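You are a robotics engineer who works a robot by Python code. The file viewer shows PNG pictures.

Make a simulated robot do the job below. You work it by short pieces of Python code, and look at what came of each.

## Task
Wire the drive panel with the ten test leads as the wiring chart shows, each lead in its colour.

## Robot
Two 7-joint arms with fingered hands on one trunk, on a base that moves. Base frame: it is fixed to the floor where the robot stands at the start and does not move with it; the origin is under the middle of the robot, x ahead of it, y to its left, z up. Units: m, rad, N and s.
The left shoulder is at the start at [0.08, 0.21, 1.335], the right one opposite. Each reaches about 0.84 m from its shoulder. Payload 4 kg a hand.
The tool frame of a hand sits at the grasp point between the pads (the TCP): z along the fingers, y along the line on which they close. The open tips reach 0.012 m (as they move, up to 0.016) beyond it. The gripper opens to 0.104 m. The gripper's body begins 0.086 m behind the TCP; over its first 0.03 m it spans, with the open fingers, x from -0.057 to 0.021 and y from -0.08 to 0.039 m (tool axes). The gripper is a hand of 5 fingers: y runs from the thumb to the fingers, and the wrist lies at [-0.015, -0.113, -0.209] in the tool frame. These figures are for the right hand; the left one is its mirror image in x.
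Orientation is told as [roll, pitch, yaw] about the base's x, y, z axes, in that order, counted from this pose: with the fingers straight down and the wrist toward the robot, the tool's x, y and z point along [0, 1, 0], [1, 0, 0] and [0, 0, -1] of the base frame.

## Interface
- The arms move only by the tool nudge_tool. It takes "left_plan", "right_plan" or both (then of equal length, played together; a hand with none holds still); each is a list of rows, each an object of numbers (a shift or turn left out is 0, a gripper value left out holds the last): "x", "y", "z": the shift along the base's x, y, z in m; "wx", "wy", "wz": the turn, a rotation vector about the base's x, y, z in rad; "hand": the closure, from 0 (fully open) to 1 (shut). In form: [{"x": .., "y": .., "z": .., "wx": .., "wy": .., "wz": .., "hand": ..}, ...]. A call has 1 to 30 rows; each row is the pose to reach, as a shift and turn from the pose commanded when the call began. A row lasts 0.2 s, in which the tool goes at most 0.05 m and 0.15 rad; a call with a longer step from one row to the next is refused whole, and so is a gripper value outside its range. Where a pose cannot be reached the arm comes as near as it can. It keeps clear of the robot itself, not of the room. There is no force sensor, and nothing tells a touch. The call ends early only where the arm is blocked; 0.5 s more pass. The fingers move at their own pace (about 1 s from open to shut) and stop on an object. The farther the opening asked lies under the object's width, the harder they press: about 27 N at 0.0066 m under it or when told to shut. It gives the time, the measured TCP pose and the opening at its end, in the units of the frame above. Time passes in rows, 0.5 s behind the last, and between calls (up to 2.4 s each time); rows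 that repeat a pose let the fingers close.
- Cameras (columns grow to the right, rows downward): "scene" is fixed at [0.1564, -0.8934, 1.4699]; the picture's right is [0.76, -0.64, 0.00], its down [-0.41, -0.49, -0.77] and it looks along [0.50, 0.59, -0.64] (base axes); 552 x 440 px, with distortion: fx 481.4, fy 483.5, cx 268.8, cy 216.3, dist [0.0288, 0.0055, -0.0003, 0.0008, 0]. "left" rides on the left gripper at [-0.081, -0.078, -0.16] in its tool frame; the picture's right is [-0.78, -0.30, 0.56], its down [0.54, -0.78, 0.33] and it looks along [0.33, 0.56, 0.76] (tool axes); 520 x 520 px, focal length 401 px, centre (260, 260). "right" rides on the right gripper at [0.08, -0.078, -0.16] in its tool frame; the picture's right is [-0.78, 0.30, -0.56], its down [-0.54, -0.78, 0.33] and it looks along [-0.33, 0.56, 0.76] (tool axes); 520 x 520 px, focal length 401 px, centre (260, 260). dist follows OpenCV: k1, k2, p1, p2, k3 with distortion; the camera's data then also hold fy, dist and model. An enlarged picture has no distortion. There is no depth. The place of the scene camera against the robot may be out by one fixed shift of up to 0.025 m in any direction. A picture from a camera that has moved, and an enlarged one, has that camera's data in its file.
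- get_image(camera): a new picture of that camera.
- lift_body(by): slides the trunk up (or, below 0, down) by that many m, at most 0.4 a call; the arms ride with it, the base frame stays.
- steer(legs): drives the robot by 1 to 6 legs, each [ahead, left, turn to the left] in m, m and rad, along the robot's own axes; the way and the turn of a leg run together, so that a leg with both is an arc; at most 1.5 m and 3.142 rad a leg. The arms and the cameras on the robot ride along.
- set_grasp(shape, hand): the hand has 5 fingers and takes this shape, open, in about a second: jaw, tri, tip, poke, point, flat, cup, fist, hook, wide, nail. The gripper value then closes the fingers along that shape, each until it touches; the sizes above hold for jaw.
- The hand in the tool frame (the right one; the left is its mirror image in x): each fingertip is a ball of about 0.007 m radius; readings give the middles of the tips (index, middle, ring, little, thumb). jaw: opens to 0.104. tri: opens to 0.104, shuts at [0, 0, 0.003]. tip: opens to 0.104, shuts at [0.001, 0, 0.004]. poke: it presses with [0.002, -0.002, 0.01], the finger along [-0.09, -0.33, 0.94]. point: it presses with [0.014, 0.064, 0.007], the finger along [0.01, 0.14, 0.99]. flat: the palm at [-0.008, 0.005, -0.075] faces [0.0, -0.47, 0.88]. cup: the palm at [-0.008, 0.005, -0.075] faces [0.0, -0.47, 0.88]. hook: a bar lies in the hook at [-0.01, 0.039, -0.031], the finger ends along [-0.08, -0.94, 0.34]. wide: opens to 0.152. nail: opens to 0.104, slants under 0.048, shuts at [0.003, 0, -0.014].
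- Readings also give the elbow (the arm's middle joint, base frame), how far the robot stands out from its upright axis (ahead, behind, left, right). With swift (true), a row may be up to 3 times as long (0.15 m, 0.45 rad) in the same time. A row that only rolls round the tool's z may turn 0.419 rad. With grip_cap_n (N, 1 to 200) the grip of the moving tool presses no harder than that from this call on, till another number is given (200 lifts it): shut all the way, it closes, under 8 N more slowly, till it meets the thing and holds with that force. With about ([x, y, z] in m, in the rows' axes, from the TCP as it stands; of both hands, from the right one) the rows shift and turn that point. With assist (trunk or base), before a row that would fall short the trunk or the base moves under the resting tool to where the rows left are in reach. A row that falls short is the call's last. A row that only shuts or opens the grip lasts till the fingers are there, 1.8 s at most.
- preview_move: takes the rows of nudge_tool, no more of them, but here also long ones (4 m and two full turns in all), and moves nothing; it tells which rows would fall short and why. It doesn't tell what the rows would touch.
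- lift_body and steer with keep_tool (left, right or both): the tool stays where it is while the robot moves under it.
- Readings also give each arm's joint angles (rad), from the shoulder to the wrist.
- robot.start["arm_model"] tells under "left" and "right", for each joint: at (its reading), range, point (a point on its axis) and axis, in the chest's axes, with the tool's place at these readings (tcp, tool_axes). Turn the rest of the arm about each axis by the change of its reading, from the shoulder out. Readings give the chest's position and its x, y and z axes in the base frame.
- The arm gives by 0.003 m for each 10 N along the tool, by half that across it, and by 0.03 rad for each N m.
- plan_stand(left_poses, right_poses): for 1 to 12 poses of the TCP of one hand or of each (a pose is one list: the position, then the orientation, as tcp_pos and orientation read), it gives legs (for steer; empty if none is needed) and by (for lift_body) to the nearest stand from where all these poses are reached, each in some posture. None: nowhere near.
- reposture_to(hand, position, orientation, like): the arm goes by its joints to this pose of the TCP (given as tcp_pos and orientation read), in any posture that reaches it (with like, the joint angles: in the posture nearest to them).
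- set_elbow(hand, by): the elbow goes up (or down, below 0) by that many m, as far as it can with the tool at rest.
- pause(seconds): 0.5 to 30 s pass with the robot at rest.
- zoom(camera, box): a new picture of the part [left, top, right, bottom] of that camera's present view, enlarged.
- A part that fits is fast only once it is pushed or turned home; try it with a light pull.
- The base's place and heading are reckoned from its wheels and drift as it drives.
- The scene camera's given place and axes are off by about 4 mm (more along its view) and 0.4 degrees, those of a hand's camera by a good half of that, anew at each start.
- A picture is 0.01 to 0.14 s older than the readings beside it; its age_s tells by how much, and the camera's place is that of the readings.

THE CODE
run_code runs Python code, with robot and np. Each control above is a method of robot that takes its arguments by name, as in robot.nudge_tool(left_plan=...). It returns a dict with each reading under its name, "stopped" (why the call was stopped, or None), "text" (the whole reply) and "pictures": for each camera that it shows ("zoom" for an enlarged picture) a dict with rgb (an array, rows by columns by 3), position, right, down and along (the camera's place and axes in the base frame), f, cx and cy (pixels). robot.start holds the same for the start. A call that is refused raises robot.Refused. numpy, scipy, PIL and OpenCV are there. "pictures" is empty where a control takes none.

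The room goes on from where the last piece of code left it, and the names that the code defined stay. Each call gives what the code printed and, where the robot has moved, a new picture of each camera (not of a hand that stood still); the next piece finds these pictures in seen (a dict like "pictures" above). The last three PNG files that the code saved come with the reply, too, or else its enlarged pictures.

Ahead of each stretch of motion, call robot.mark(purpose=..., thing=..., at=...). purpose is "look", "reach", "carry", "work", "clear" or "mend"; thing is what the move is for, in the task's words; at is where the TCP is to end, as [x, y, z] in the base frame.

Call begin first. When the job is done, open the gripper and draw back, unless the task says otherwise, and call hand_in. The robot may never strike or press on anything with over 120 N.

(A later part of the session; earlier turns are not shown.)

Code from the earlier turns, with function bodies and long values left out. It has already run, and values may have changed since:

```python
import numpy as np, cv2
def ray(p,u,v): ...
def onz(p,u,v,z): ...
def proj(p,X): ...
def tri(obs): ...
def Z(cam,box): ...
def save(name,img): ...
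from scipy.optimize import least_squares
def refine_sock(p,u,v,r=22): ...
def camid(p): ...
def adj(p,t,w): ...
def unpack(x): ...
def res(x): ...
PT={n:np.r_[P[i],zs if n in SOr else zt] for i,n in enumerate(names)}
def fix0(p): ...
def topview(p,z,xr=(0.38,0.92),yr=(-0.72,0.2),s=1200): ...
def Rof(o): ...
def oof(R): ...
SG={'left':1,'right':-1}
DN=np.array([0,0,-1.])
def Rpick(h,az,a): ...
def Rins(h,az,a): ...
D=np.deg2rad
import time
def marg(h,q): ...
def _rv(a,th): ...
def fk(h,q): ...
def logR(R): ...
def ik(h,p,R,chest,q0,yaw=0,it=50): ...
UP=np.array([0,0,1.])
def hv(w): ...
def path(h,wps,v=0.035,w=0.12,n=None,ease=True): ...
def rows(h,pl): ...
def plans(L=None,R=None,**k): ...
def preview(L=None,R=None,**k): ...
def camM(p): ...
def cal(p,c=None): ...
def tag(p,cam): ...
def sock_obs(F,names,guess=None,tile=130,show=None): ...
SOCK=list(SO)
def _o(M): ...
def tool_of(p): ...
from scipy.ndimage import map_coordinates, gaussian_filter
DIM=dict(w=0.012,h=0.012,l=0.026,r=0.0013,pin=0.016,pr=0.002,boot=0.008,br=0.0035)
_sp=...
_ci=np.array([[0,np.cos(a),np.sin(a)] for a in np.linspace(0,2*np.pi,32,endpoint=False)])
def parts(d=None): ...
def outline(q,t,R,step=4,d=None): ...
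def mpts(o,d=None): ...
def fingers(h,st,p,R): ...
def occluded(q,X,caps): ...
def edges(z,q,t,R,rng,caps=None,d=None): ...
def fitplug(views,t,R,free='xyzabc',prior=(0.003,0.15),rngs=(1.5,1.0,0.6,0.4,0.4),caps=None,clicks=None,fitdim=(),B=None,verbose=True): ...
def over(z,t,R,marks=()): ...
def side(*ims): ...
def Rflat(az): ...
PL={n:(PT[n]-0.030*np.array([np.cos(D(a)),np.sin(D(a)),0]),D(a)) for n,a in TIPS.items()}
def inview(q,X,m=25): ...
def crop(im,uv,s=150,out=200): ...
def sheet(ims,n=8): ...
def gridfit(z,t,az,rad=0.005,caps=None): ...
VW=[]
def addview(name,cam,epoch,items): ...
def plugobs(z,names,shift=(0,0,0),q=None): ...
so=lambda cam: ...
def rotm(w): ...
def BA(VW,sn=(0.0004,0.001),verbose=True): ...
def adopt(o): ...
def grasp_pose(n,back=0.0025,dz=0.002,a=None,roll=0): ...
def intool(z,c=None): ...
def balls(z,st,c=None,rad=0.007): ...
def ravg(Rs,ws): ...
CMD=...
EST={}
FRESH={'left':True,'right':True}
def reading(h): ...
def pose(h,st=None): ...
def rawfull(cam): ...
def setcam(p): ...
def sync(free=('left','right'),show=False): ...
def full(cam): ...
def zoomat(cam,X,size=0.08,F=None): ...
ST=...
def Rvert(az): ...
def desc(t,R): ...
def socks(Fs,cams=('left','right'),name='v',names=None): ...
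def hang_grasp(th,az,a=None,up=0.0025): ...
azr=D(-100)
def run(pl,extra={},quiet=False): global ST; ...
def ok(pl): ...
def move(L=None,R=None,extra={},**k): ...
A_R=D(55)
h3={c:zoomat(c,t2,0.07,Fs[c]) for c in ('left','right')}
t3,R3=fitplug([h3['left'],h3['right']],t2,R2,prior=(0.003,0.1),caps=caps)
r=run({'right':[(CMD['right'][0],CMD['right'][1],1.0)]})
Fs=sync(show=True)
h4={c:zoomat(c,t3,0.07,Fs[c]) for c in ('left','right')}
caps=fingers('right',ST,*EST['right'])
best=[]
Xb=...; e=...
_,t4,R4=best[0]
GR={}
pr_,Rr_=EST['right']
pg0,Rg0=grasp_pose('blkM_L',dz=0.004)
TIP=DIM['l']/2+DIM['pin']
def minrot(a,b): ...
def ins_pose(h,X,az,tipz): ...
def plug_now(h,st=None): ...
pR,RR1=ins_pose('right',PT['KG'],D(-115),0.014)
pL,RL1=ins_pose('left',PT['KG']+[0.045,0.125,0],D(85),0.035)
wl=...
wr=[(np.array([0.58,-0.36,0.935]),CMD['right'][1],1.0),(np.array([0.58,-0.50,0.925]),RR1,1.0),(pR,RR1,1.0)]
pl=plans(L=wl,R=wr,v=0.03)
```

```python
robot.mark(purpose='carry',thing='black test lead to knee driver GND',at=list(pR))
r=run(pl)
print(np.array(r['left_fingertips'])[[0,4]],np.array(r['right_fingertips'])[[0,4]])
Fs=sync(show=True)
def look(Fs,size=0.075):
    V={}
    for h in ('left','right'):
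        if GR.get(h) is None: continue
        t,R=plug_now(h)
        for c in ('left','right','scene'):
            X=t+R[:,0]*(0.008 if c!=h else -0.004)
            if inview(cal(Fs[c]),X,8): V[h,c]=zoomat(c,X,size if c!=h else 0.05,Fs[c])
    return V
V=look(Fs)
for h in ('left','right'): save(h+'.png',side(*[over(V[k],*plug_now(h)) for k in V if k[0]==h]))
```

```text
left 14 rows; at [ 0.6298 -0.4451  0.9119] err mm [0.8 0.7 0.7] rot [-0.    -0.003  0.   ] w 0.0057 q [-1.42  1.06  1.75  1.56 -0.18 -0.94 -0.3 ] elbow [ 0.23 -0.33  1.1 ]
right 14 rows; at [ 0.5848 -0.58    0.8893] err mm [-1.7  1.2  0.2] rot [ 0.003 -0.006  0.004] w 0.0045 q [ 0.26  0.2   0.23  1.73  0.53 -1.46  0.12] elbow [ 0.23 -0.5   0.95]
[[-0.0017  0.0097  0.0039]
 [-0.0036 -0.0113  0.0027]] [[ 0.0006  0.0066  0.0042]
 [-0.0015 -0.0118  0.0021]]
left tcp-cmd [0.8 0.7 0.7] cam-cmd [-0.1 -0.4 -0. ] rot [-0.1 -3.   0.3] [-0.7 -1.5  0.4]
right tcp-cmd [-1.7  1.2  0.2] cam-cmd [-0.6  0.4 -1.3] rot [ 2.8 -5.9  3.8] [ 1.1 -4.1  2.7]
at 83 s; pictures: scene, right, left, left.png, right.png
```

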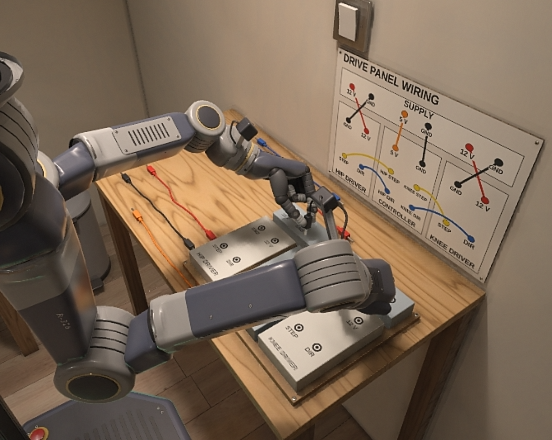

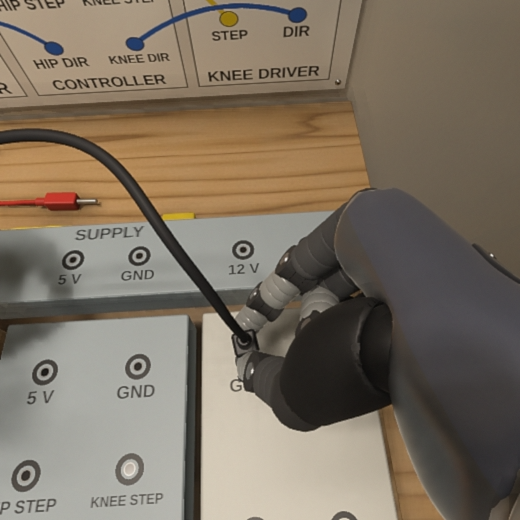

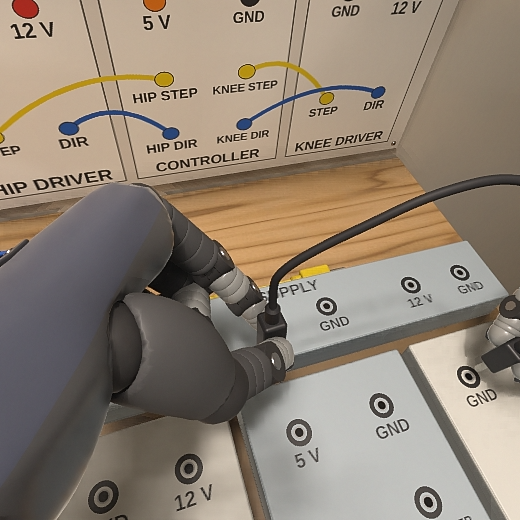

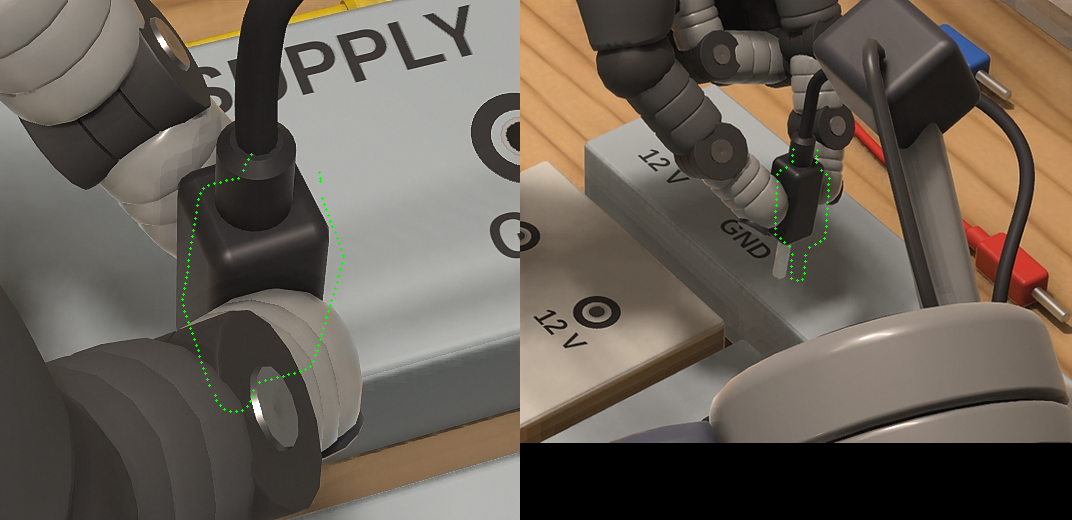

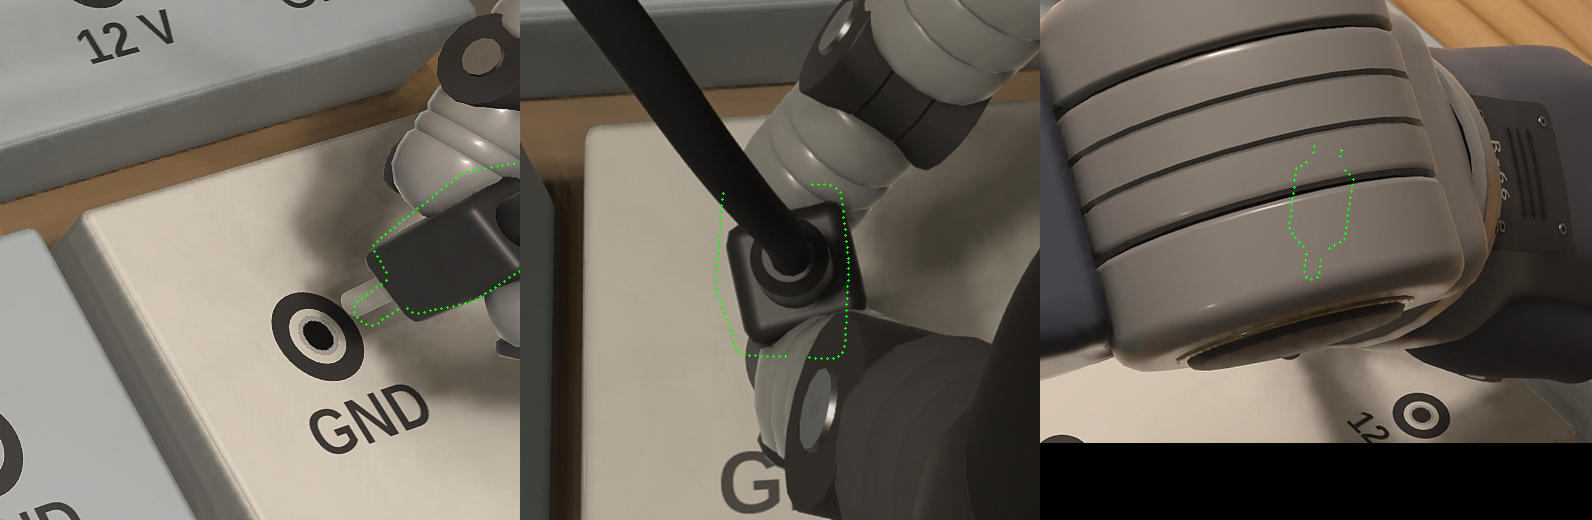

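```python
socks(Fs,name='k1')
o=BA(VW,sn=(0.0005,0.0015)); adopt(o)
PS=np.array([PT[n] for n in SOCK]); 
NOM={'S12a':(-.135,.073),'SGa':(-.091,.073),'S5':(-.022,.073),'SGb':(.022,.073),'S12c':(.091,.073),'SGc':(.135,.073),'HG':(-.135,0),'H12':(-.091,0),'C5':(-.027,0),'CG':(.027,0),'KG':(.091,0),'K12':(.135,0),'CHS':(-.027,-.053),'CKS':(.027,-.053),'HS':(-.135,-.085),'HD':(-.091,-.085),'KS':(.091,-.085),'KD':(.135,-.085),'CHD':(-.027,-.101),'CKD':(.027,-.101)}
O_=(PT['C5']+PT['CG'])/2; eu=PT['K12']-PT['HG']; eu/=np.linalg.norm(eu); ev=np.cross(UP,eu); print(O_,np.rad2deg(np.arctan2(ev[1],ev[0])))
for n in SOCK: print(n,np.round([(PT[n]-O_)@eu*1000,(PT[n]-O_)@ev*1000],1),end='; ')
```

```text
left {'HG': (0.9, [1.1, -0.9]), 'H12': (0.83, [1.2, -0.7]), 'C5': (0.92, [1.1, -0.6]), 'CG': (0.94, [1.1, -0.5]), 'CKS': (0.93, [1.3, -0.5]), 'SGb': (0.94, [1.0, -0.5]), 'S12c': (0.95, [1.0, -0.4]), 'SGc': (0.95, [1.0, -0.3]), 'KG': (0.85, [1.1, -0.4])}
right {'C5': (0.93, [1.2, 0.6]), 'CG': (0.94, [1.1, 0.3]), 'CHS': (0.94, [0.9, 0.8]), 'CKS': (0.79, [0.9, 0.5]), 'S5': (0.9, [1.3, 0.4]), 'SGb': (0.95, [1.2, 0.2]), 'S12c': (0.95, [1.1, 0.0])}
scene [14.  -6.3 -9.6 -1.5 10.7  6. ] sd [1.6 1.4 1.6 1.  1.  1.2]
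left [ 2.   0.2  2.5 -2.5  1.  -0.6] sd [0.8 1.  1.  1.5 1.5 1.3]
right [ 1.   0.4 -1.5  1.5  1.6 -2.4] sd [0.8 1.  1.  1.4 1.5 1.3]
odo [ 0.0028 -0.0055  0.0032] zs 0.8419+-0.0007 zt 0.8050+-0.0008
L1 6 rms 0.49 [ 0.1  0.  -0.2 -0.3  0.3 -0.1]
R1 15 rms 0.10 [-0.1 -0.3  0.2 -0.6 -0.2 -0.3]
L0 6 rms 0.43 [ 0.1 -0.3  0.  -1.1 -0.6  0. ]
R0 18 rms 0.59 [-0.1  0.3  0.2  0.9 -0.7  0.9]
S 45 rms 0.35 [ 0.  0. -0. -0. -0.  0.]
L3 3 rms 0.49 [-0.1 -0.1 -0.1  0.   0.3  0.1]
h1l 6 rms 0.42 [ 0.1  0.1 -0.1  1.  -0.6 -0.4]
h1r 11 rms 0.47 [ 0.2  0.2  0.1  0.1  0.8 -0.7]
k1l 6 rms 0.10 [-0.4  0.1  0.1 -0.1  0.6 -0.2]
k1r 5 rms 0.20 [-0.1 -0.  -0.3 -0.6  0.1  1.1]
[ 0.5915 -0.487   0.8419] -4.539290496109004
S12a [-134.9   72.9]; SGa [-90.9  73. ]; HG [-134.9   -0.1]; H12 [-90.9  -0.1]; HS [-134.9  -85. ]; HD [-90.9 -85. ]; C5 [-27.   0.]; CG [27. -0.]; CHS [-27.1 -53. ]; CHD [ -27. -101.]; CKS [ 27. -53.]; CKD [  26.9 -101. ]; S5 [-21.9  73. ]; SGb [22.1 72.9]; S12c [91.1 72.9]; SGc [135.1  72.9]; KG [91. -0.]; K12 [135.   -0.1]; KS [ 90.9 -85.1]; KD [135. -85.];
at 83 s; pictures: 236_zoom.png, 237_zoom.png, 238_zoom.png
```

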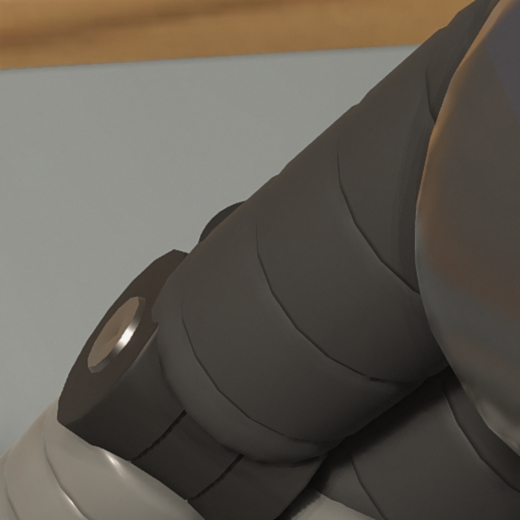

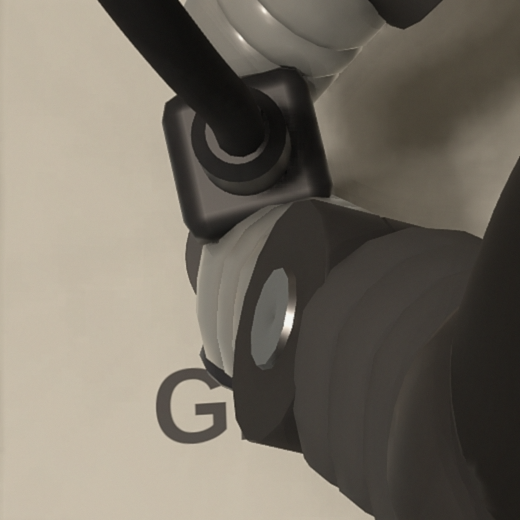

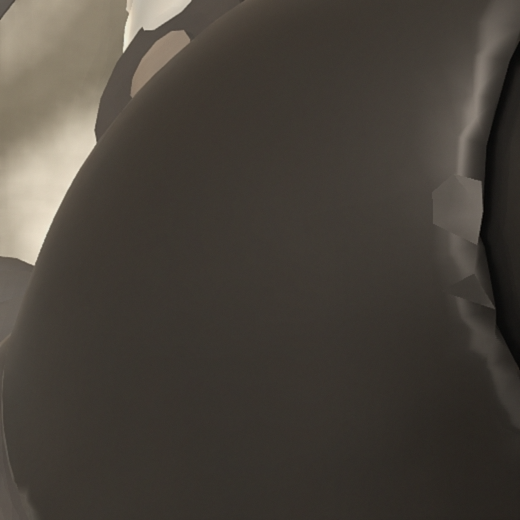

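```python
for n in SOCK: PT[n]=O_+NOM[n][0]*eu+NOM[n][1]*ev
USED=set()
LOC={}
def localize(F,names=None,verbose=True):
    """small correction of a hand camera's pose from the sockets in view"""
    c=F['cam']; q=cal(F); names=[n for n in (names or SOCK) if n not in USED and inview(q,PT[n],14)]
    o={n:v for n,v in sock_obs(F,names).items() if v[3]>0.82 and np.linalg.norm(v[4])<0.004}
    cen=F['tool'][0] if c!='scene' else O_
    if not o:
        LOC[c]=(cen,np.zeros(6),0); 
        if verbose: print(c,'no sockets')
        return {}
    qs={n:cal(v[0]) for n,v in o.items()}
    def ap(q,x): return adj(q,x[:3]+(rotm(x[3:])-np.eye(3))@(q['position']-cen),x[3:])
    def f(x):
        r=[x[:3]/(0.0008 if c!='scene' else 0.002),x[3:]/0.002]
        for n,v in o.items(): q=qs[n]; r.append((proj(ap(q,x),PT[n])-v[1:3])*((PT[n]-q['position'])@q['along'])/q['f']/(0.0001 if v[3]>0.9 else 0.0002))
        return np.concatenate(r)
    s=least_squares(f,np.zeros(6),x_scale=0.001,loss='soft_l1'); LOC[c]=(cen,s.x,len(o))
    if verbose: print(c,len(o),'sockets; corr',np.round(s.x*1000,1),'rms mm %.2f'%(0.1*np.sqrt(np.mean(s.fun[6:]**2))))
    return o
def loc(z):
    q=cal({k:v for k,v in z.items() if k!='q'})
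    if z['cam'] in LOC:
        cen,x,_=LOC[z['cam']]; q=adj(q,x[:3]+(rotm(x[3:])-np.eye(3))@(q['position']-cen),x[3:])
    z['q']=q; return z
DIM['r']=0.0012
def parts(d=None):
    d=d or DIM; key=tuple(d.values())
    if getattr(parts,'k',None)==key: return parts.v
    ex=np.array([1.,0,0])
    b=np.concatenate([np.array([sx*(d['l']/2-d['r']),sy*(d['w']/2-d['r']),sz*(d['h']/2-d['r'])])+d['r']*_sp for sx in(1,-1) for sy in(1,-1) for sz in(1,-1)])
    t=d['l']/2+d['pin']; e=d['l']/2+d['boot']
    p=np.concatenate([_ci*d['pr']+ex*d['l']/2,_ci*d['pr']+ex*(t-0.001),_ci*0.001+ex*t])
    o=np.concatenate([_ci*d['br']-ex*d['l']/2,_ci*d['br']-ex*(e-0.001),_ci*(d['br']-0.001)-ex*e])
    cb=np.concatenate([_ci*0.0019-ex*e,_ci*0.003-ex*(e+0.012)])
    parts.k=key; parts.v=[b,p,o,cb,_ci*(d['br']-0.001)-ex*e]; return parts.v
def outline(q,t,R,step=4,d=None):
    Ps=parts(d); Hs=[]
    for P in Ps:
        uv=proj(q,P@R.T+t).astype(np.float32); i=cv2.convexHull(uv,returnPoints=False).ravel(); Hs.append((i,uv[i]))
    back=(t-q['position'])@R[:,0]>0.012   # seen from the cable's side
    occ={0:(1,2,3) if not back else (2,3),1:(0,2,3) if back else (),2:(3,) if back else (0,1,3),4:(3,)}
    out=[]
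    for k in ((0,1,2,4) if back else (0,1,2)):
        i,H=Hs[k]; cen=H.mean(0); acc=0
        for a in range(len(i)):
            b=(a+1)%len(i); e=H[b]-H[a]; L=np.linalg.norm(e)
            if L<1e-6: continue
            nrm=np.array([e[1],-e[0]])/L
            if nrm@(H[a]-cen)<0: nrm=-nrm
            while acc<L:
                s=acc/L; uv=H[a]+s*e; acc+=step
                if any(cv2.pointPolygonTest(Hs[j][1],(float(uv[0]),float(uv[1])),True)>-1.5 for j in occ[k]): continue
                out.append((k,i[a],i[b],s,nrm[0],nrm[1]))
            acc-=L
    return np.array(out),Hs
def fingers(h,st,p,R,sh=0.0015):
    ft=np.array(st[h+'_fingertips']); i,t=ft[0],ft[4]
    cp=[(i+[0,0.001,0],i+[0,0.013,-0.014],0.007-sh),(i+[0,0.013,-0.014],np.array([-SG[h]*0.003,0.037,-0.035]),0.008),(t+[0,-0.001,0],t+[0,-0.013,-0.017],0.0075-sh),(t+[0,-0.013,-0.017],np.array([0,-0.042,-0.052]),0.009),(np.array([0,-0.042,-0.052]),np.array([0,-0.027,-0.088]),0.016)]
    return [(p+R@a,p+R@b,r) for a,b,r in cp]
def edges(z,q,t,R,rng,caps=None,d=None):
    if '_g' not in z: z['_g']=[gaussian_filter(np.sqrt(z['rgb'][...,c].astype(float))*16,1.0) for c in range(3)]
    pxmm=q['f']/((t-q['position'])@q['along'])/1000
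    o,_=outline(q,t,R,step=max(2,0.7*pxmm),d=d)
    if len(o)==0: return None
    X=mpts(o,d)@R.T+t; uv=proj(q,X); n=o[:,4:6]; H,Wd=z['rgb'].shape[:2]
    keep=(uv[:,0]>5)&(uv[:,0]<Wd-5)&(uv[:,1]>5)&(uv[:,1]<H-5)
    if caps: keep&=~occluded(q,X,caps)
    o,uv,n=o[keep],uv[keep],n[keep]
    if len(o)==0: return None
    Rp=max(2.5,rng*pxmm); s=np.arange(-Rp,Rp+0.01,0.5); tt=np.stack([-n[:,1],n[:,0]],1); G=0
    for off in (-0.25*pxmm,0,0.25*pxmm):
        S=uv[:,None,:]+s[None,:,None]*n[:,None,:]+off*tt[:,None,:]-0.5
        G=G+np.stack([map_coordinates(g,[S[...,1],S[...,0]],order=1,mode='nearest') for g in z['_g']],-1)
    G=np.linalg.norm(np.gradient(G/3,axis=1),axis=-1)*2
    pk=np.zeros_like(G,bool); pk[:,1:-1]=(G[:,1:-1]>=G[:,:-2])&(G[:,1:-1]>G[:,2:])
    j=np.argmax(np.sqrt(np.minimum(G,25))*pk*np.exp(-0.5*(s/Rp)**2)[None],1); ar=np.arange(len(j)); g=G[ar,j]*pk[ar,j]
    w=np.clip((g-1.5)/6,0,1)*np.where(o[:,0]==4,0.6,1)
    return o,uv+s[j][:,None]*n,n,w/pxmm
def fit2(views,t,R,caps=None,clicks=(),slack=None,prior=(0.003,0.2),rngs=(1.5,1.0,0.7,0.5,0.35),t0=None,R0_=None):
    qs=[z['q'] if 'q' in z else cal(z) for z in views]; nv=len(qs); slack=np.array(slack or [0.4]*nv)
    tb,Rb=np.array(t,float),R.copy(); t0=tb if t0 is None else t0; R0_=Rb if R0_ is None else R0_
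    pm=[q['f']/((tb-q['position'])@q['along'])/1000 for q in qs]
    def un(x): return tb+x[:3]*1e-3,rotm(x[3:6]*0.03)@Rb,x[6:].reshape(-1,2)
    def pri(t,R,S): return [(t-t0)/prior[0],logR(R@R0_.T)/prior[1],(S/slack[:,None]).ravel()*2]
    def clk(t,R,S):
        r=[]
        for k,m,u,v in clicks:
            m={'tip':[TIP-0.0005,0,0],'boot':[-DIM['l']/2-DIM['boot'],0,0],'mid':[0,0,0],'base':[DIM['l']/2,0,0],'rear':[-DIM['l']/2,0,0]}[m] if isinstance(m,str) else m
            r.append(((proj(qs[k],t+R@np.array(m))-[u,v])/pm[k]+S[k])/0.3)
        return r
    x=np.zeros(6+2*nv)
    if clicks: x=least_squares(lambda x:np.concatenate(pri(*un(x))+clk(*un(x))),x).x
    def sq(k,S): q=dict(qs[k]); q['cx']=q['cx']+S[k,0]*pm[k]; q['cy']=q['cy']+S[k,1]*pm[k]; return q
    for rng in rngs:
        t,R,S=un(x); E=[edges(z,sq(k,S),t,R,rng,caps) for k,z in enumerate(views)]; M0=[None if e is None else mpts(e[0]) for e in E]
        c2=(0.45*rng)**2
        def er(t,R,S): return [((proj(q,m@R.T+t)+S[k]*pm[k]-e[1])*e[2]).sum(1)/pm[k] for k,(q,e,m) in enumerate(zip(qs,E,M0)) if e is not None]
        Wt=np.concatenate([e[3]*pm[k] for k,e in enumerate(E) if e is not None])
        for it in range(3):
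            r0=np.concatenate(er(*un(x))); w=Wt/(1+r0**2/c2)/0.3
            f=lambda x:np.concatenate(pri(*un(x))+clk(*un(x))+[np.concatenate(er(*un(x)))*w])
            f0=f(x); J=np.stack([(f(x+1e-3*np.eye(len(x))[i])-f0)/1e-3 for i in range(len(x))],1); x=x-np.linalg.lstsq(J,f0,rcond=None)[0]
    t,R,S=un(x); rs=er(t,R,S); ws=[e[3]*pm[k] for k,e in enumerate(E) if e is not None]
    sc=[(float((w*np.exp(-0.5*(r/0.12)**2)).sum()),len(r)) for r,w in zip(rs,ws)]
    cov=np.linalg.inv(J.T@J); Jt=np.c_[np.eye(3),-0.03*1000*TIP*np.array([[0,-R[2,0],R[1,0]],[R[2,0],0,-R[0,0]],[-R[1,0],R[0,0],0]])]
    return dict(t=t,R=R,S=S,score=sum(s for s,n in sc)-0.25*sum(n for s,n in sc)-np.sum(np.concatenate(pri(t,R,S))**2)*0.3,sc=[(round(s),n) for s,n in sc],qs=[sq(k,S) for k in range(nv)],sdtip=np.sqrt(np.diag(Jt@cov[:6,:6]@Jt.T)),views=views)
def multifit(views,t,R,caps=None,n=24,sig=(0.0018,0.13,0.2),seed=0,**k):
    rg=np.random.default_rng(seed); out=[]
    for i in range(n):
        s=0 if i==0 else 1
        if i>=n*0.6: out.sort(key=lambda f:-f['score']); tt,RR=out[0]['t'],out[0]['R']; s=0.4
        else: tt,RR=t,R
        out.append(fit2(views,tt+s*rg.normal(0,sig[0],3),RR@rotm(s*rg.normal(0,1,3)*[sig[2],sig[1],sig[1]]),caps,t0=t,R0_=R,**k))
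    out.sort(key=lambda f:-f['score'])
    for f in out[:2]: print('  %.0f'%f['score'],f['sc'],desc(f['t'],f['R']),'slack',np.round(f['S'].ravel(),1),'sd',np.round(f['sdtip'],1))
    return out[0]
def show(f,marks=()):
    return side(*[over(dict(z,q=q),f['t'],f['R'],marks) for z,q in zip(f['views'],f['qs'])])
for c in ('left','right','scene'): localize(Fs[c])
t0_=time.time()
t,R=plug_now('right'); vs=[loc(V['right','left']),loc(V['right','right'])]
fR=multifit(vs,t,R,fingers('right',ST,*EST['right']),clicks=[(0,'tip',348,301),(1,'boot',266,262)])
print('tip-socket',fR['t']+TIP*fR['R'][:,0]-PT['KG'],time.time()-t0_)
t,R=plug_now('left'); vs=[loc(V['left','left']),loc(V['left','scene'])]
fL=multifit(vs,t,R,fingers('left',ST,*EST['left']),clicks=[(1,'tip',259,277),(0,'boot',256,147)],slack=[0.4,1.0])
save('right.png',show(fR)); save('left.png',show(fL))
```

```text
left 9 sockets; corr [-0.6  0.1  0.2  0.5  0.3  0.5] rms mm 0.01
right 6 sockets; corr [-0.1 -0.1 -0.4 -0.6 -1.   1.9] rms mm 0.02
scene 7 sockets; corr [ 0.1  0.1  0.   0.2 -0.5  0.2] rms mm 0.03
  31 [(53, 100), (23, 72)] centre [ 0.5819 -0.5784  0.8804] pin dir [ 0.116 -0.011 -0.993] tilt 6.7 face az -1.7 slack [-0. -0.  0.  0.] sd [0.2 0.3 0.4]
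  31 [(52, 100), (23, 73)] centre [ 0.5819 -0.5784  0.8804] pin dir [ 0.117 -0.011 -0.993] tilt 6.7 face az -1.6 slack [-0. -0.  0.  0.] sd [0.2 0.3 0.4]
tip-socket [ 0.0009 -0.001   0.0099] 5.559818506240845
  103 [(68, 106), (100, 149)] centre [ 0.6278 -0.4502  0.9089] pin dir [-0.152 -0.012 -0.988] tilt 8.8 face az 89.8 slack [-0.  -0.  -0.1  0.1] sd [0.4 0.3 0.5]
  103 [(68, 106), (100, 149)] centre [ 0.6278 -0.4502  0.9089] pin dir [-0.152 -0.012 -0.988] tilt 8.8 face az 89.8 slack [-0.  -0.  -0.1  0.1] sd [0.4 0.3 0.5]
at 83 s; pictures: right.png, left.png
```

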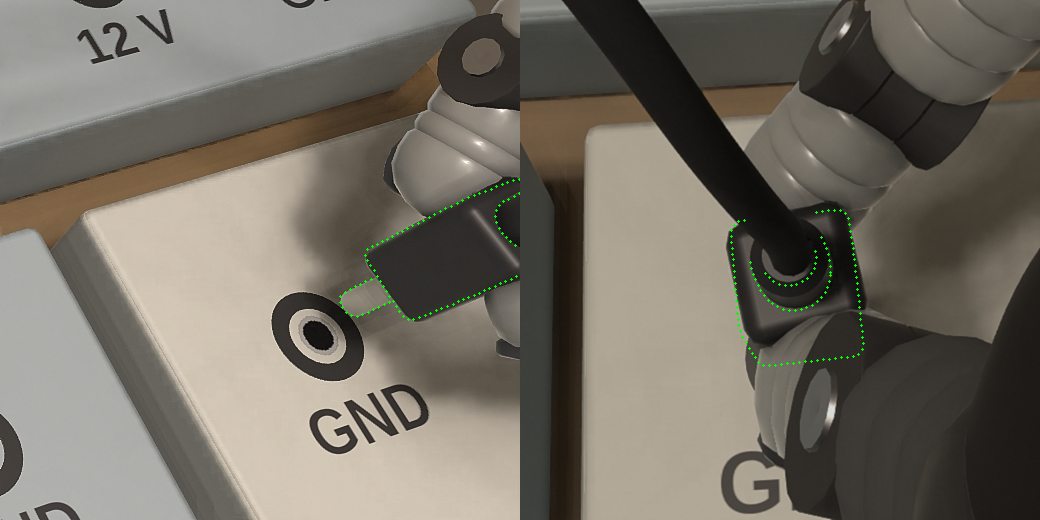

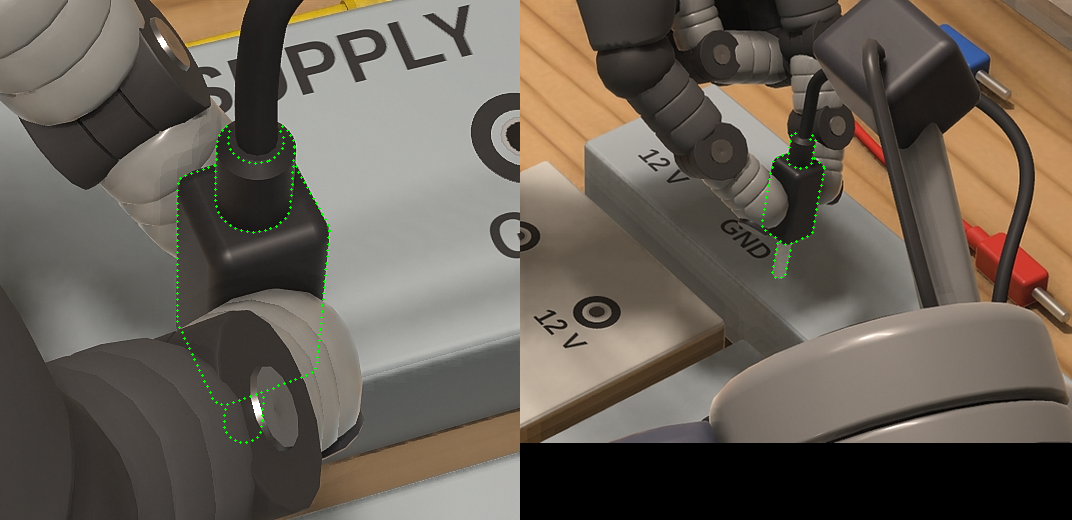

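```python
def handfix(h):
    """hand pose as corrected by its camera's sockets"""
    p,R=EST[h]; cen,x,n=LOC[h]; return p+x[:3],rotm(x[3:])@R
def setgrip(h,f):
    p,R=handfix(h); GR[h]=(R.T@(f['t']-p),R.T@f['R'])
def aim(h,f,X,tipz,straight=1.0,yaw=0):
    """commanded pose that puts the fitted plug upright with its tip tipz over X"""
    p,R=handfix(h); pc,Rc=CMD[h]; Q=_rv(UP,yaw)@rotm(straight*logR(minrot(f['R'][:,0],DN))); tip=f['t']+TIP*f['R'][:,0]
    pn=np.array(X)+[0,0,tipz]+Q@(p-tip); return pc+(pn-p),Q@Rc
def plug_now(h):
    p,R=EST[h]; return p+R@GR[h][0],R@GR[h][1]
setgrip('right',fR); setgrip('left',fL)
pR,RR1=aim('right',fR,PT['KG'],0.004)
robot.mark(purpose='mend',thing='left elbow',at=list(CMD['left'][0]))
ST=robot.set_elbow(hand='left',by=-0.15); print(ST['left_elbow'],ST['left_joint angles'],ST['left_tcp_pos']); FRESH['left']=True
robot.mark(purpose='carry',thing='black test lead to knee driver GND',at=list(pR))
r=move(R=[(pR,RR1,1.0)],v=0.01,w=0.06)
def measure(h,cams,size=0.06,own=0.045,verbose=True,clicks=(),n=20,caps=True,**k):
    t,R=plug_now(h); vs=[]
    for c in cams:
        X=t+R[:,0]*(0.008 if c!=h else -0.004)
        if inview(cal(Fs[c]),X,4): vs.append(loc(zoomat(c,X,size if c!=h else own,Fs[c])))
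        else: print(c,'does not see it')
    return multifit(vs,t,R,fingers(h,ST,*EST[h]) if caps else None,slack=[1.0 if z['cam']=='scene' else 0.4 for z in vs],clicks=clicks,n=n,**k)
def tiprep(f,n): 
    d=f['t']+TIP*f['R'][:,0]-PT[n]; print('tip - %s mm'%n,np.round(d*1000,1),'tilt %.1f'%np.rad2deg(np.arccos(-f['R'][2,0]))); return d
Fs=sync(show=True); print(np.array(r['right_fingertips'])[[0,4]])
for c in ('left','right'): localize(Fs[c])
fR=measure('right',('left','right')); tiprep(fR,'KG')
save('right.png',show(fR,[PT['KG']]))
```

```text
[0.2798, -0.1516, 0.9576] [-0.937, 0.358, 0.527, 1.557, 0.075, -0.983, 0.632] [0.6288, -0.4457, 0.9113]
right 3 rows; at [ 0.589  -0.5794  0.8821] err mm [-0.5  1.  -0.6] rot [-0.    -0.003 -0.   ] w 0.006 q [ 0.25  0.28  0.21  1.67  0.44 -1.55  0.18] elbow [ 0.25 -0.5   0.95]
left tcp-cmd [ 0.  -0.1  0.2] cam-cmd [0.3 0.1 1.2] rot [-1.  -2.3 -2.8] [ 0.2 -1.2 -0.6]
right tcp-cmd [-0.5  1.  -0.6] cam-cmd [-0.4 -0.9 -1. ] rot [-0.2 -3.3 -0. ] [-0.9 -3.1  0.5]
[[ 0.0068 -0.0207 -0.0076]
 [-0.0011  0.0104 -0.0061]]
left 9 sockets; corr [0.4 0.  0.1 0.6 0.3 1.6] rms mm 0.01
right 6 sockets; corr [-0.   0.  -0.2 -0.6 -1.3  1.3] rms mm 0.02
  -10 [(16, 112), (5, 11)] centre [ 0.5828 -0.5791  0.8733] pin dir [ 0.209 -0.083 -0.974] tilt 13.0 face az -3.8 slack [-0.  0.  0.  0.] sd [0.4 0.5 0.5]
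  -11 [(14, 118), (10, 19)] centre [ 0.5825 -0.5776  0.8745] pin dir [ 0.16  -0.067 -0.985] tilt 10.0 face az -8.5 slack [ 0.  0. -0. -0.] sd [0.3 0.3 0.4]
tip - KG mm [ 4.5 -3.9  3.4] tilt 13.0
at 89 s; pictures: scene, right, right.png
```

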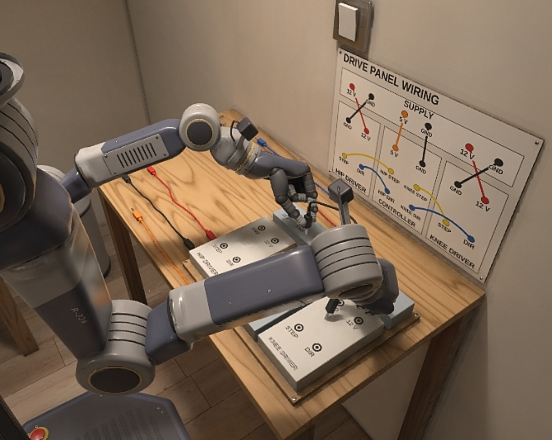

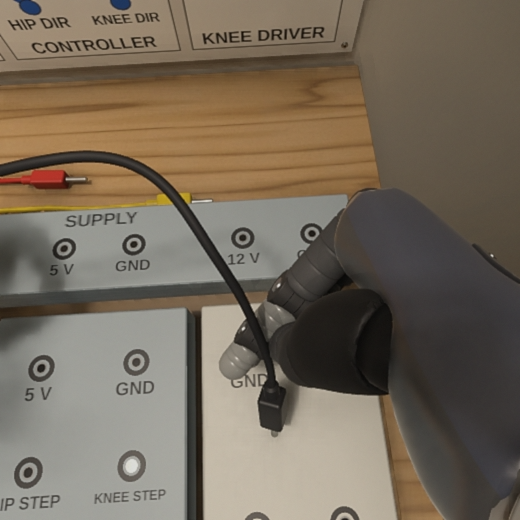

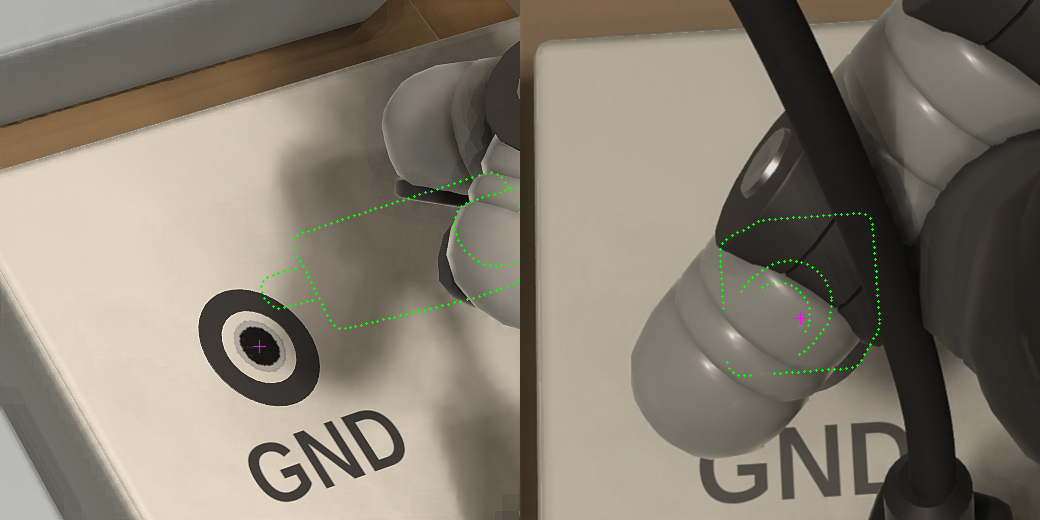

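```python
print(ST['text'])
Fs=sync()
zs_=zoomat('scene',[0.57,-0.56,0.89],0.25,Fs['scene'])
fL=measure('left',('left','scene'))
save('a.png',side(Fs['left']['rgb'],zs_['rgb'])); save('b.png',show(fL))
```

```text
t: 87.2
left_tcp_pos: [0.6291, -0.4458, 0.9115]
left_orientation: [-0.699, -0.003, -0.09]
left_gripper_width: 0.0049
left_shape: tip
left_fingertips: [[-0.0017, 0.0097, 0.0039], [0.0076, -0.0025, -0.0593], [0.026, -0.0043, -0.0652], [0.0367, -0.005, -0.0711], [0.0005, -0.0098, 0.0031]]
left_joint angles: [-0.939, 0.358, 0.529, 1.557, 0.075, -0.983, 0.632]
left_elbow: [0.2806, -0.1523, 0.9565]
right_tcp_pos: [0.589, -0.5794, 0.8821]
right_orientation: [0.557, 0.263, -0.449]
right_gripper_width: 0.006
right_shape: tip
right_fingertips: [[0.0068, -0.0207, -0.0076], [-0.009, -0.0015, -0.057], [-0.0259, -0.0039, -0.0662], [-0.0369, -0.0054, -0.0696], [-0.0011, 0.0104, -0.0061]]
right_joint angles: [0.25, 0.279, 0.208, 1.667, 0.442, -1.552, 0.185]
right_elbow: [0.2518, -0.5022, 0.9512]
right joints allow a turn about the tool's z of: [2.793, -2.269]
trunk travel left (down, up): [-0.62, 0.22]
robot x, y, heading: [0.1382, -0.2642, -0.138]
stands out: [0.55, 0.27, 0.299, 0.402]
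chest position: [0.1418, -0.2682, 1.245]
chest axes: [[0.9906, -0.1369, -0.0022], [0.1369, 0.9906, 0.0008], [0.0021, -0.0011, 1.0]]
  97 [(69, 109), (93, 148)] centre [ 0.6289 -0.4493  0.909 ] pin dir [-0.065  0.006 -0.998] tilt 3.8 face az 83.2 slack [-0.  -0.   0.   0.3] sd [0.4 0.3 0.5]
  97 [(71, 109), (91, 148)] centre [ 0.6289 -0.4493  0.909 ] pin dir [-0.065  0.007 -0.998] tilt 3.7 face az 83.3 slack [-0.  -0.   0.   0.3] sd [0.4 0.3 0.5]
at 89 s; pictures: a.png, b.png
```

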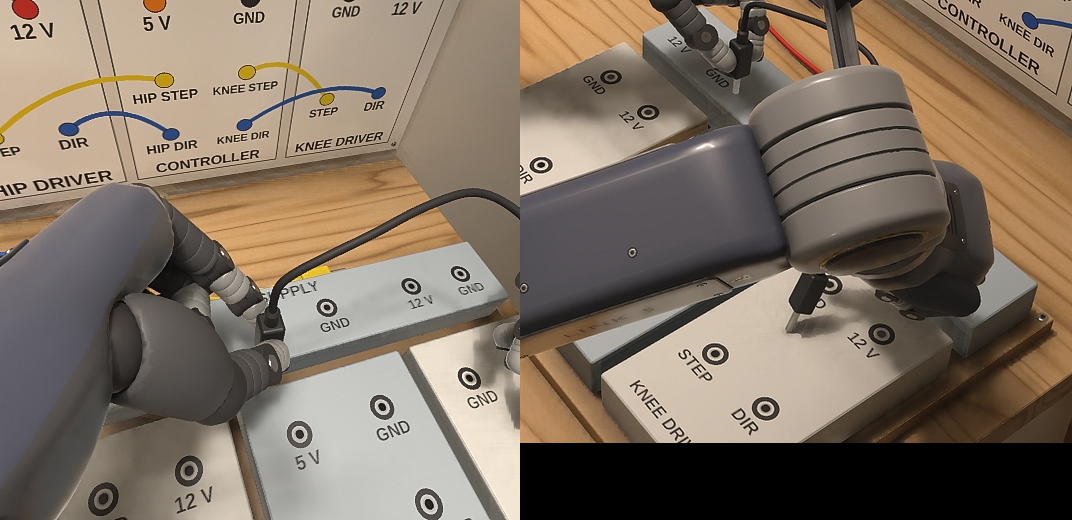

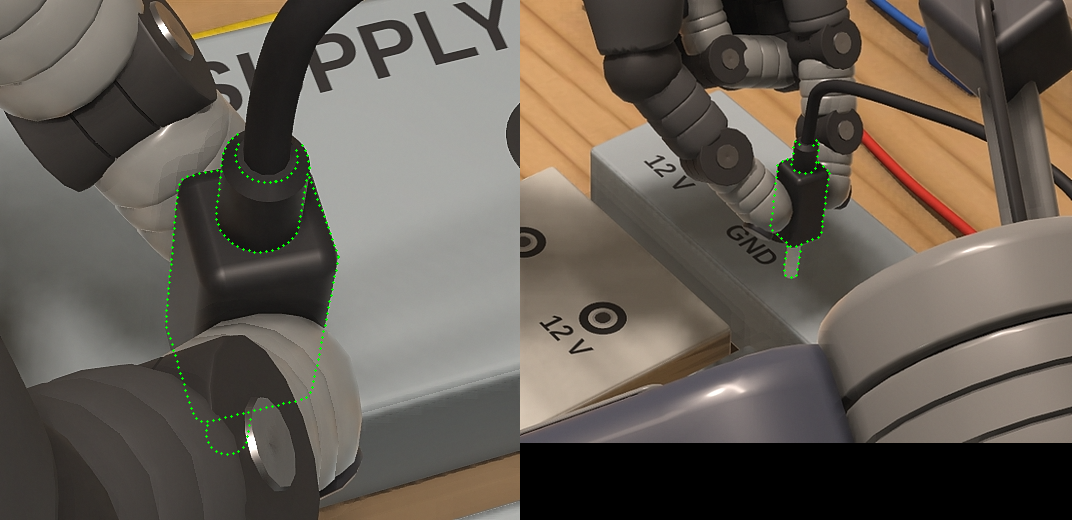

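```python
robot.mark(purpose='mend',thing='black test lead, slipped plug',at=[0.585,-0.53,1.11])
pr0,Rr0=CMD['right']; pl0,Rl0=CMD['left']
Rn=Rins('right',D(-105),A_R)
r=move(R=[(pr0+[0.01,-0.04,0.004],Rr0,1.0),(pr0+[0.0,-0.075,0.04],Rn,hv(0.034))],L=[(pl0,Rl0,1.0),(pl0+[-0.005,-0.01,0.02],Rl0,1.0)],v=0.02,extra=dict(grip_cap_n=10))
print(np.array(r['left_fingertips'])[[0,4]],np.array(r['right_fingertips'])[[0,4]])
```

```text
left 6 rows; at [ 0.624  -0.4554  0.9305] err mm [-0.1  0.3 -0.9] rot [-0.    -0.003 -0.001] w 0.0029 q [-0.96  0.39  0.52  1.59  0.03 -1.03  0.67] elbow [ 0.29 -0.16  0.96]
right 6 rows; at [ 0.5887 -0.656   0.9223] err mm [-0.7 -0.6 -0.2] rot [-0.002 -0.    -0.001] w 0.0304 q [ 0.45  0.4   0.31  1.55  0.69 -1.61 -0.26] elbow [ 0.28 -0.54  0.96]
[[-0.0008  0.0103  0.0053]
 [-0.0001 -0.011   0.0032]] [[ 0.      0.0227  0.0047]
 [-0.0003 -0.0241  0.003 ]]
at 91 s; pictures: scene, right, left
```

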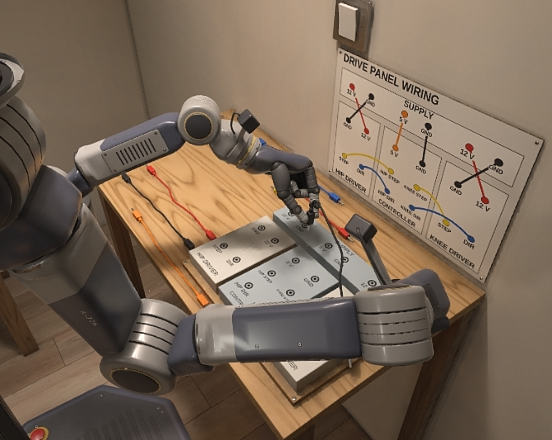

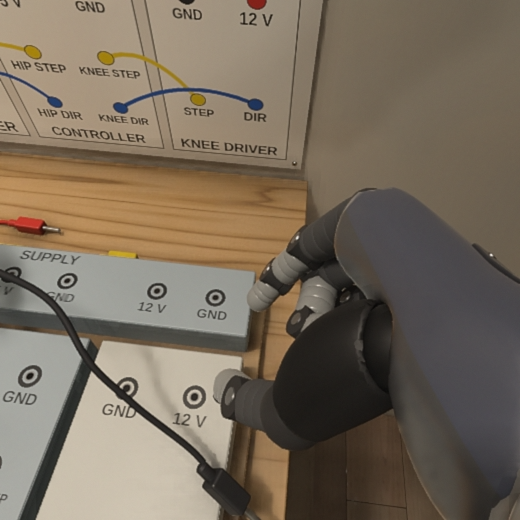

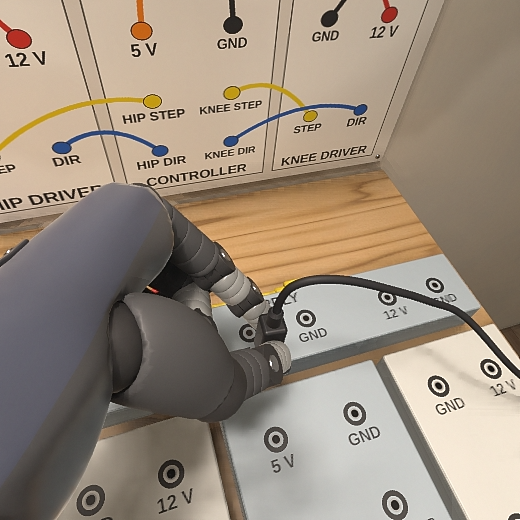

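```python
ims=[]
for i in range(8):
    ST=robot.pause(seconds=0.6); print(ST['t'],ST['left_gripper_width'],np.array(ST['left_fingertips'])[[0,4]].ravel())
    ims.append(cv2.resize(Z('left',[228,285,316,373])['rgb'],(260,260)))
save('a.png',sheet(ims,4))
```

```text
94.6 0.0029 [-0.0008  0.0103  0.0053 -0.0001 -0.011   0.0032]
95.7 0.0029 [-0.0008  0.0103  0.0053 -0.0001 -0.011   0.0032]
96.5 0.0029 [-0.0008  0.0103  0.0053 -0.0001 -0.011   0.0032]
97.1 0.0029 [-0.0008  0.0103  0.0053 -0.0001 -0.011   0.0032]
97.7 0.0029 [-0.0008  0.0103  0.0053 -0.0001 -0.011   0.0032]
98.3 0.0029 [-0.0008  0.0103  0.0053 -0.0001 -0.011   0.0032]
98.9 0.0029 [-0.0008  0.0103  0.0053 -0.0001 -0.011   0.0032]
99.5 0.0029 [-0.0008  0.0103  0.0053 -0.0001 -0.011   0.0032]
at 99 s; pictures: scene, a.png
```

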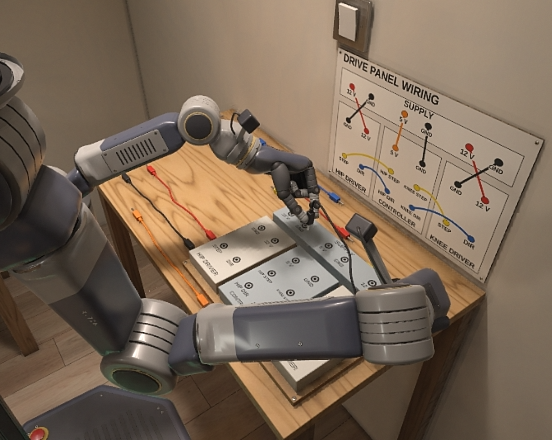

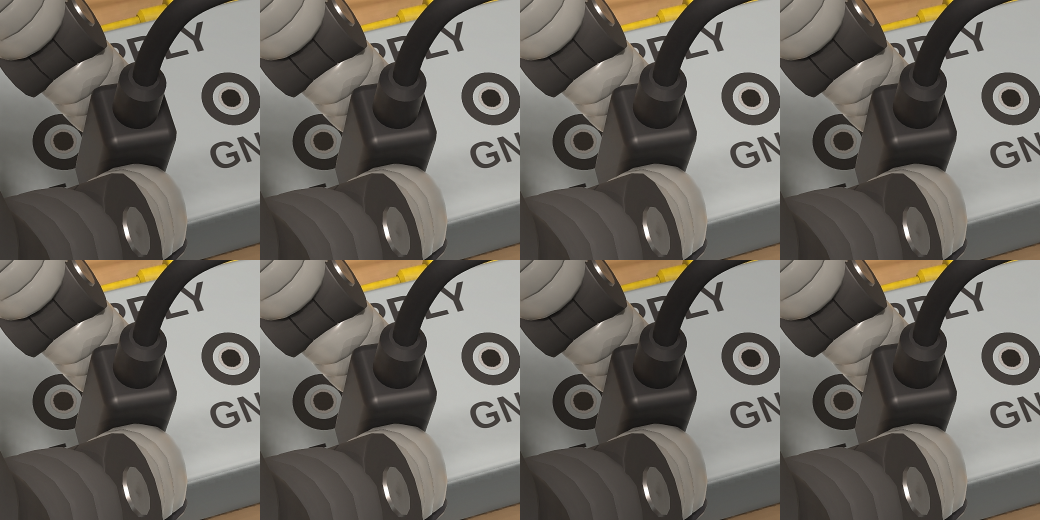

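```python
Fs=sync(show=True)
for c in ('left','right','scene'): localize(Fs[c])
fL=measure('left',('left','scene'),sig=(0.002,0.2,0.2))
def griprep(h):
    g,G=GR[h]; e=G[:,0]; print(h,'in hand: centre mm',np.round(g*1000,1),'a %.1f side %.1f'%(np.rad2deg(np.arctan2(e[2],SG[h]*e[0])),np.rad2deg(np.arcsin(e[1]))),'roll %.1f'%np.rad2deg(np.arcsin(min(abs(G[1,1]),abs(G[1,2])))))
griprep('left'); setgrip('left',fL); griprep('left')
save('b.png',show(fL))
```

```text
left tcp-cmd [-0.   0.3 -1.1] cam-cmd [-0.5 -0.5  0.5] rot [-0.7  0.1 -1.4] [ 0.4 -0.7  0.4]
right tcp-cmd [-0.7 -0.8  0.6] cam-cmd [-1.6 -1.2 -1.3] rot [-5.  -3.8 -3.2] [-4.3 -3.3 -1.1]
left 9 sockets; corr [ 0.  -0.1 -0.5  0.8 -0.1  1.2] rms mm 0.01
right 4 sockets; corr [ 0.7 -0.  -0.7 -1.2 -0.7  0.6] rms mm 0.02
scene 11 sockets; corr [-0.  -0.1  0.2 -0.  -0.4  0. ] rms mm 0.03
  103 [(64, 110), (104, 148)] centre [ 0.6231 -0.46    0.9271] pin dir [-0.06   0.068 -0.996] tilt 5.2 face az 82.5 slack [-0.  -0.   0.   0.2] sd [0.3 0.3 0.5]
  101 [(69, 108), (96, 146)] centre [ 0.6231 -0.4599  0.9272] pin dir [-0.054  0.072 -0.996] tilt 5.1 face az 82.4 slack [-0.1 -0.   0.1  0.3] sd [0.3 0.3 0.5]
left in hand: centre mm [-1.9 -0.4  5. ] a 51.5 side -8.7 roll 4.7
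left in hand: centre mm [-0.8 -0.5  5.4] a 46.4 side -3.8 roll 2.5
at 99 s; pictures: b.png
```

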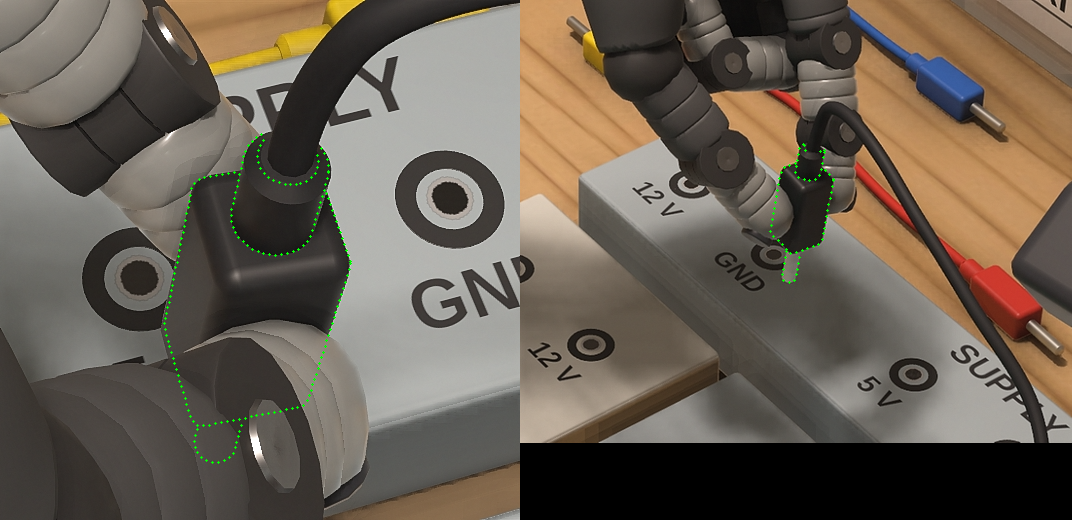

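```python
H1=np.array([0.575,-0.52,1.115]); RH=Rpick('left',D(80),D(-20))
r=move(L=[(np.array([0.58,-0.52,1.03]),RH,1.0),(H1,RH,1.0,0.012)],v=0.025)
ST=robot.pause(seconds=3)
Fs=sync(show=True)
save('a.png',side(Fs['left']['rgb'],Fs['right']['rgb']))
```

```text
left 14 rows; at [ 0.5758 -0.5199  1.1147] err mm [ 0.8  0.1 -0.3] rot [ 0.     0.001 -0.001] w 0.0029 q [-1.02  1.    0.26  1.47 -0.44 -1.72  0.65] elbow [ 0.34 -0.29  1.07]
left tcp-cmd [ 0.6  0.  -0.2] cam-cmd [-0.1 -0.7 -1.1] rot [ 0.2  1.  -1.5] [-0.4  3.3 -2.5]
right tcp-cmd [-0.3 -0.6  0.7] cam-cmd [-1.3 -0.9 -1.2] rot [-3.9 -2.9 -2.7] [-3.1 -2.5 -0.6]
at 106 s; pictures: scene, left, a.png
```

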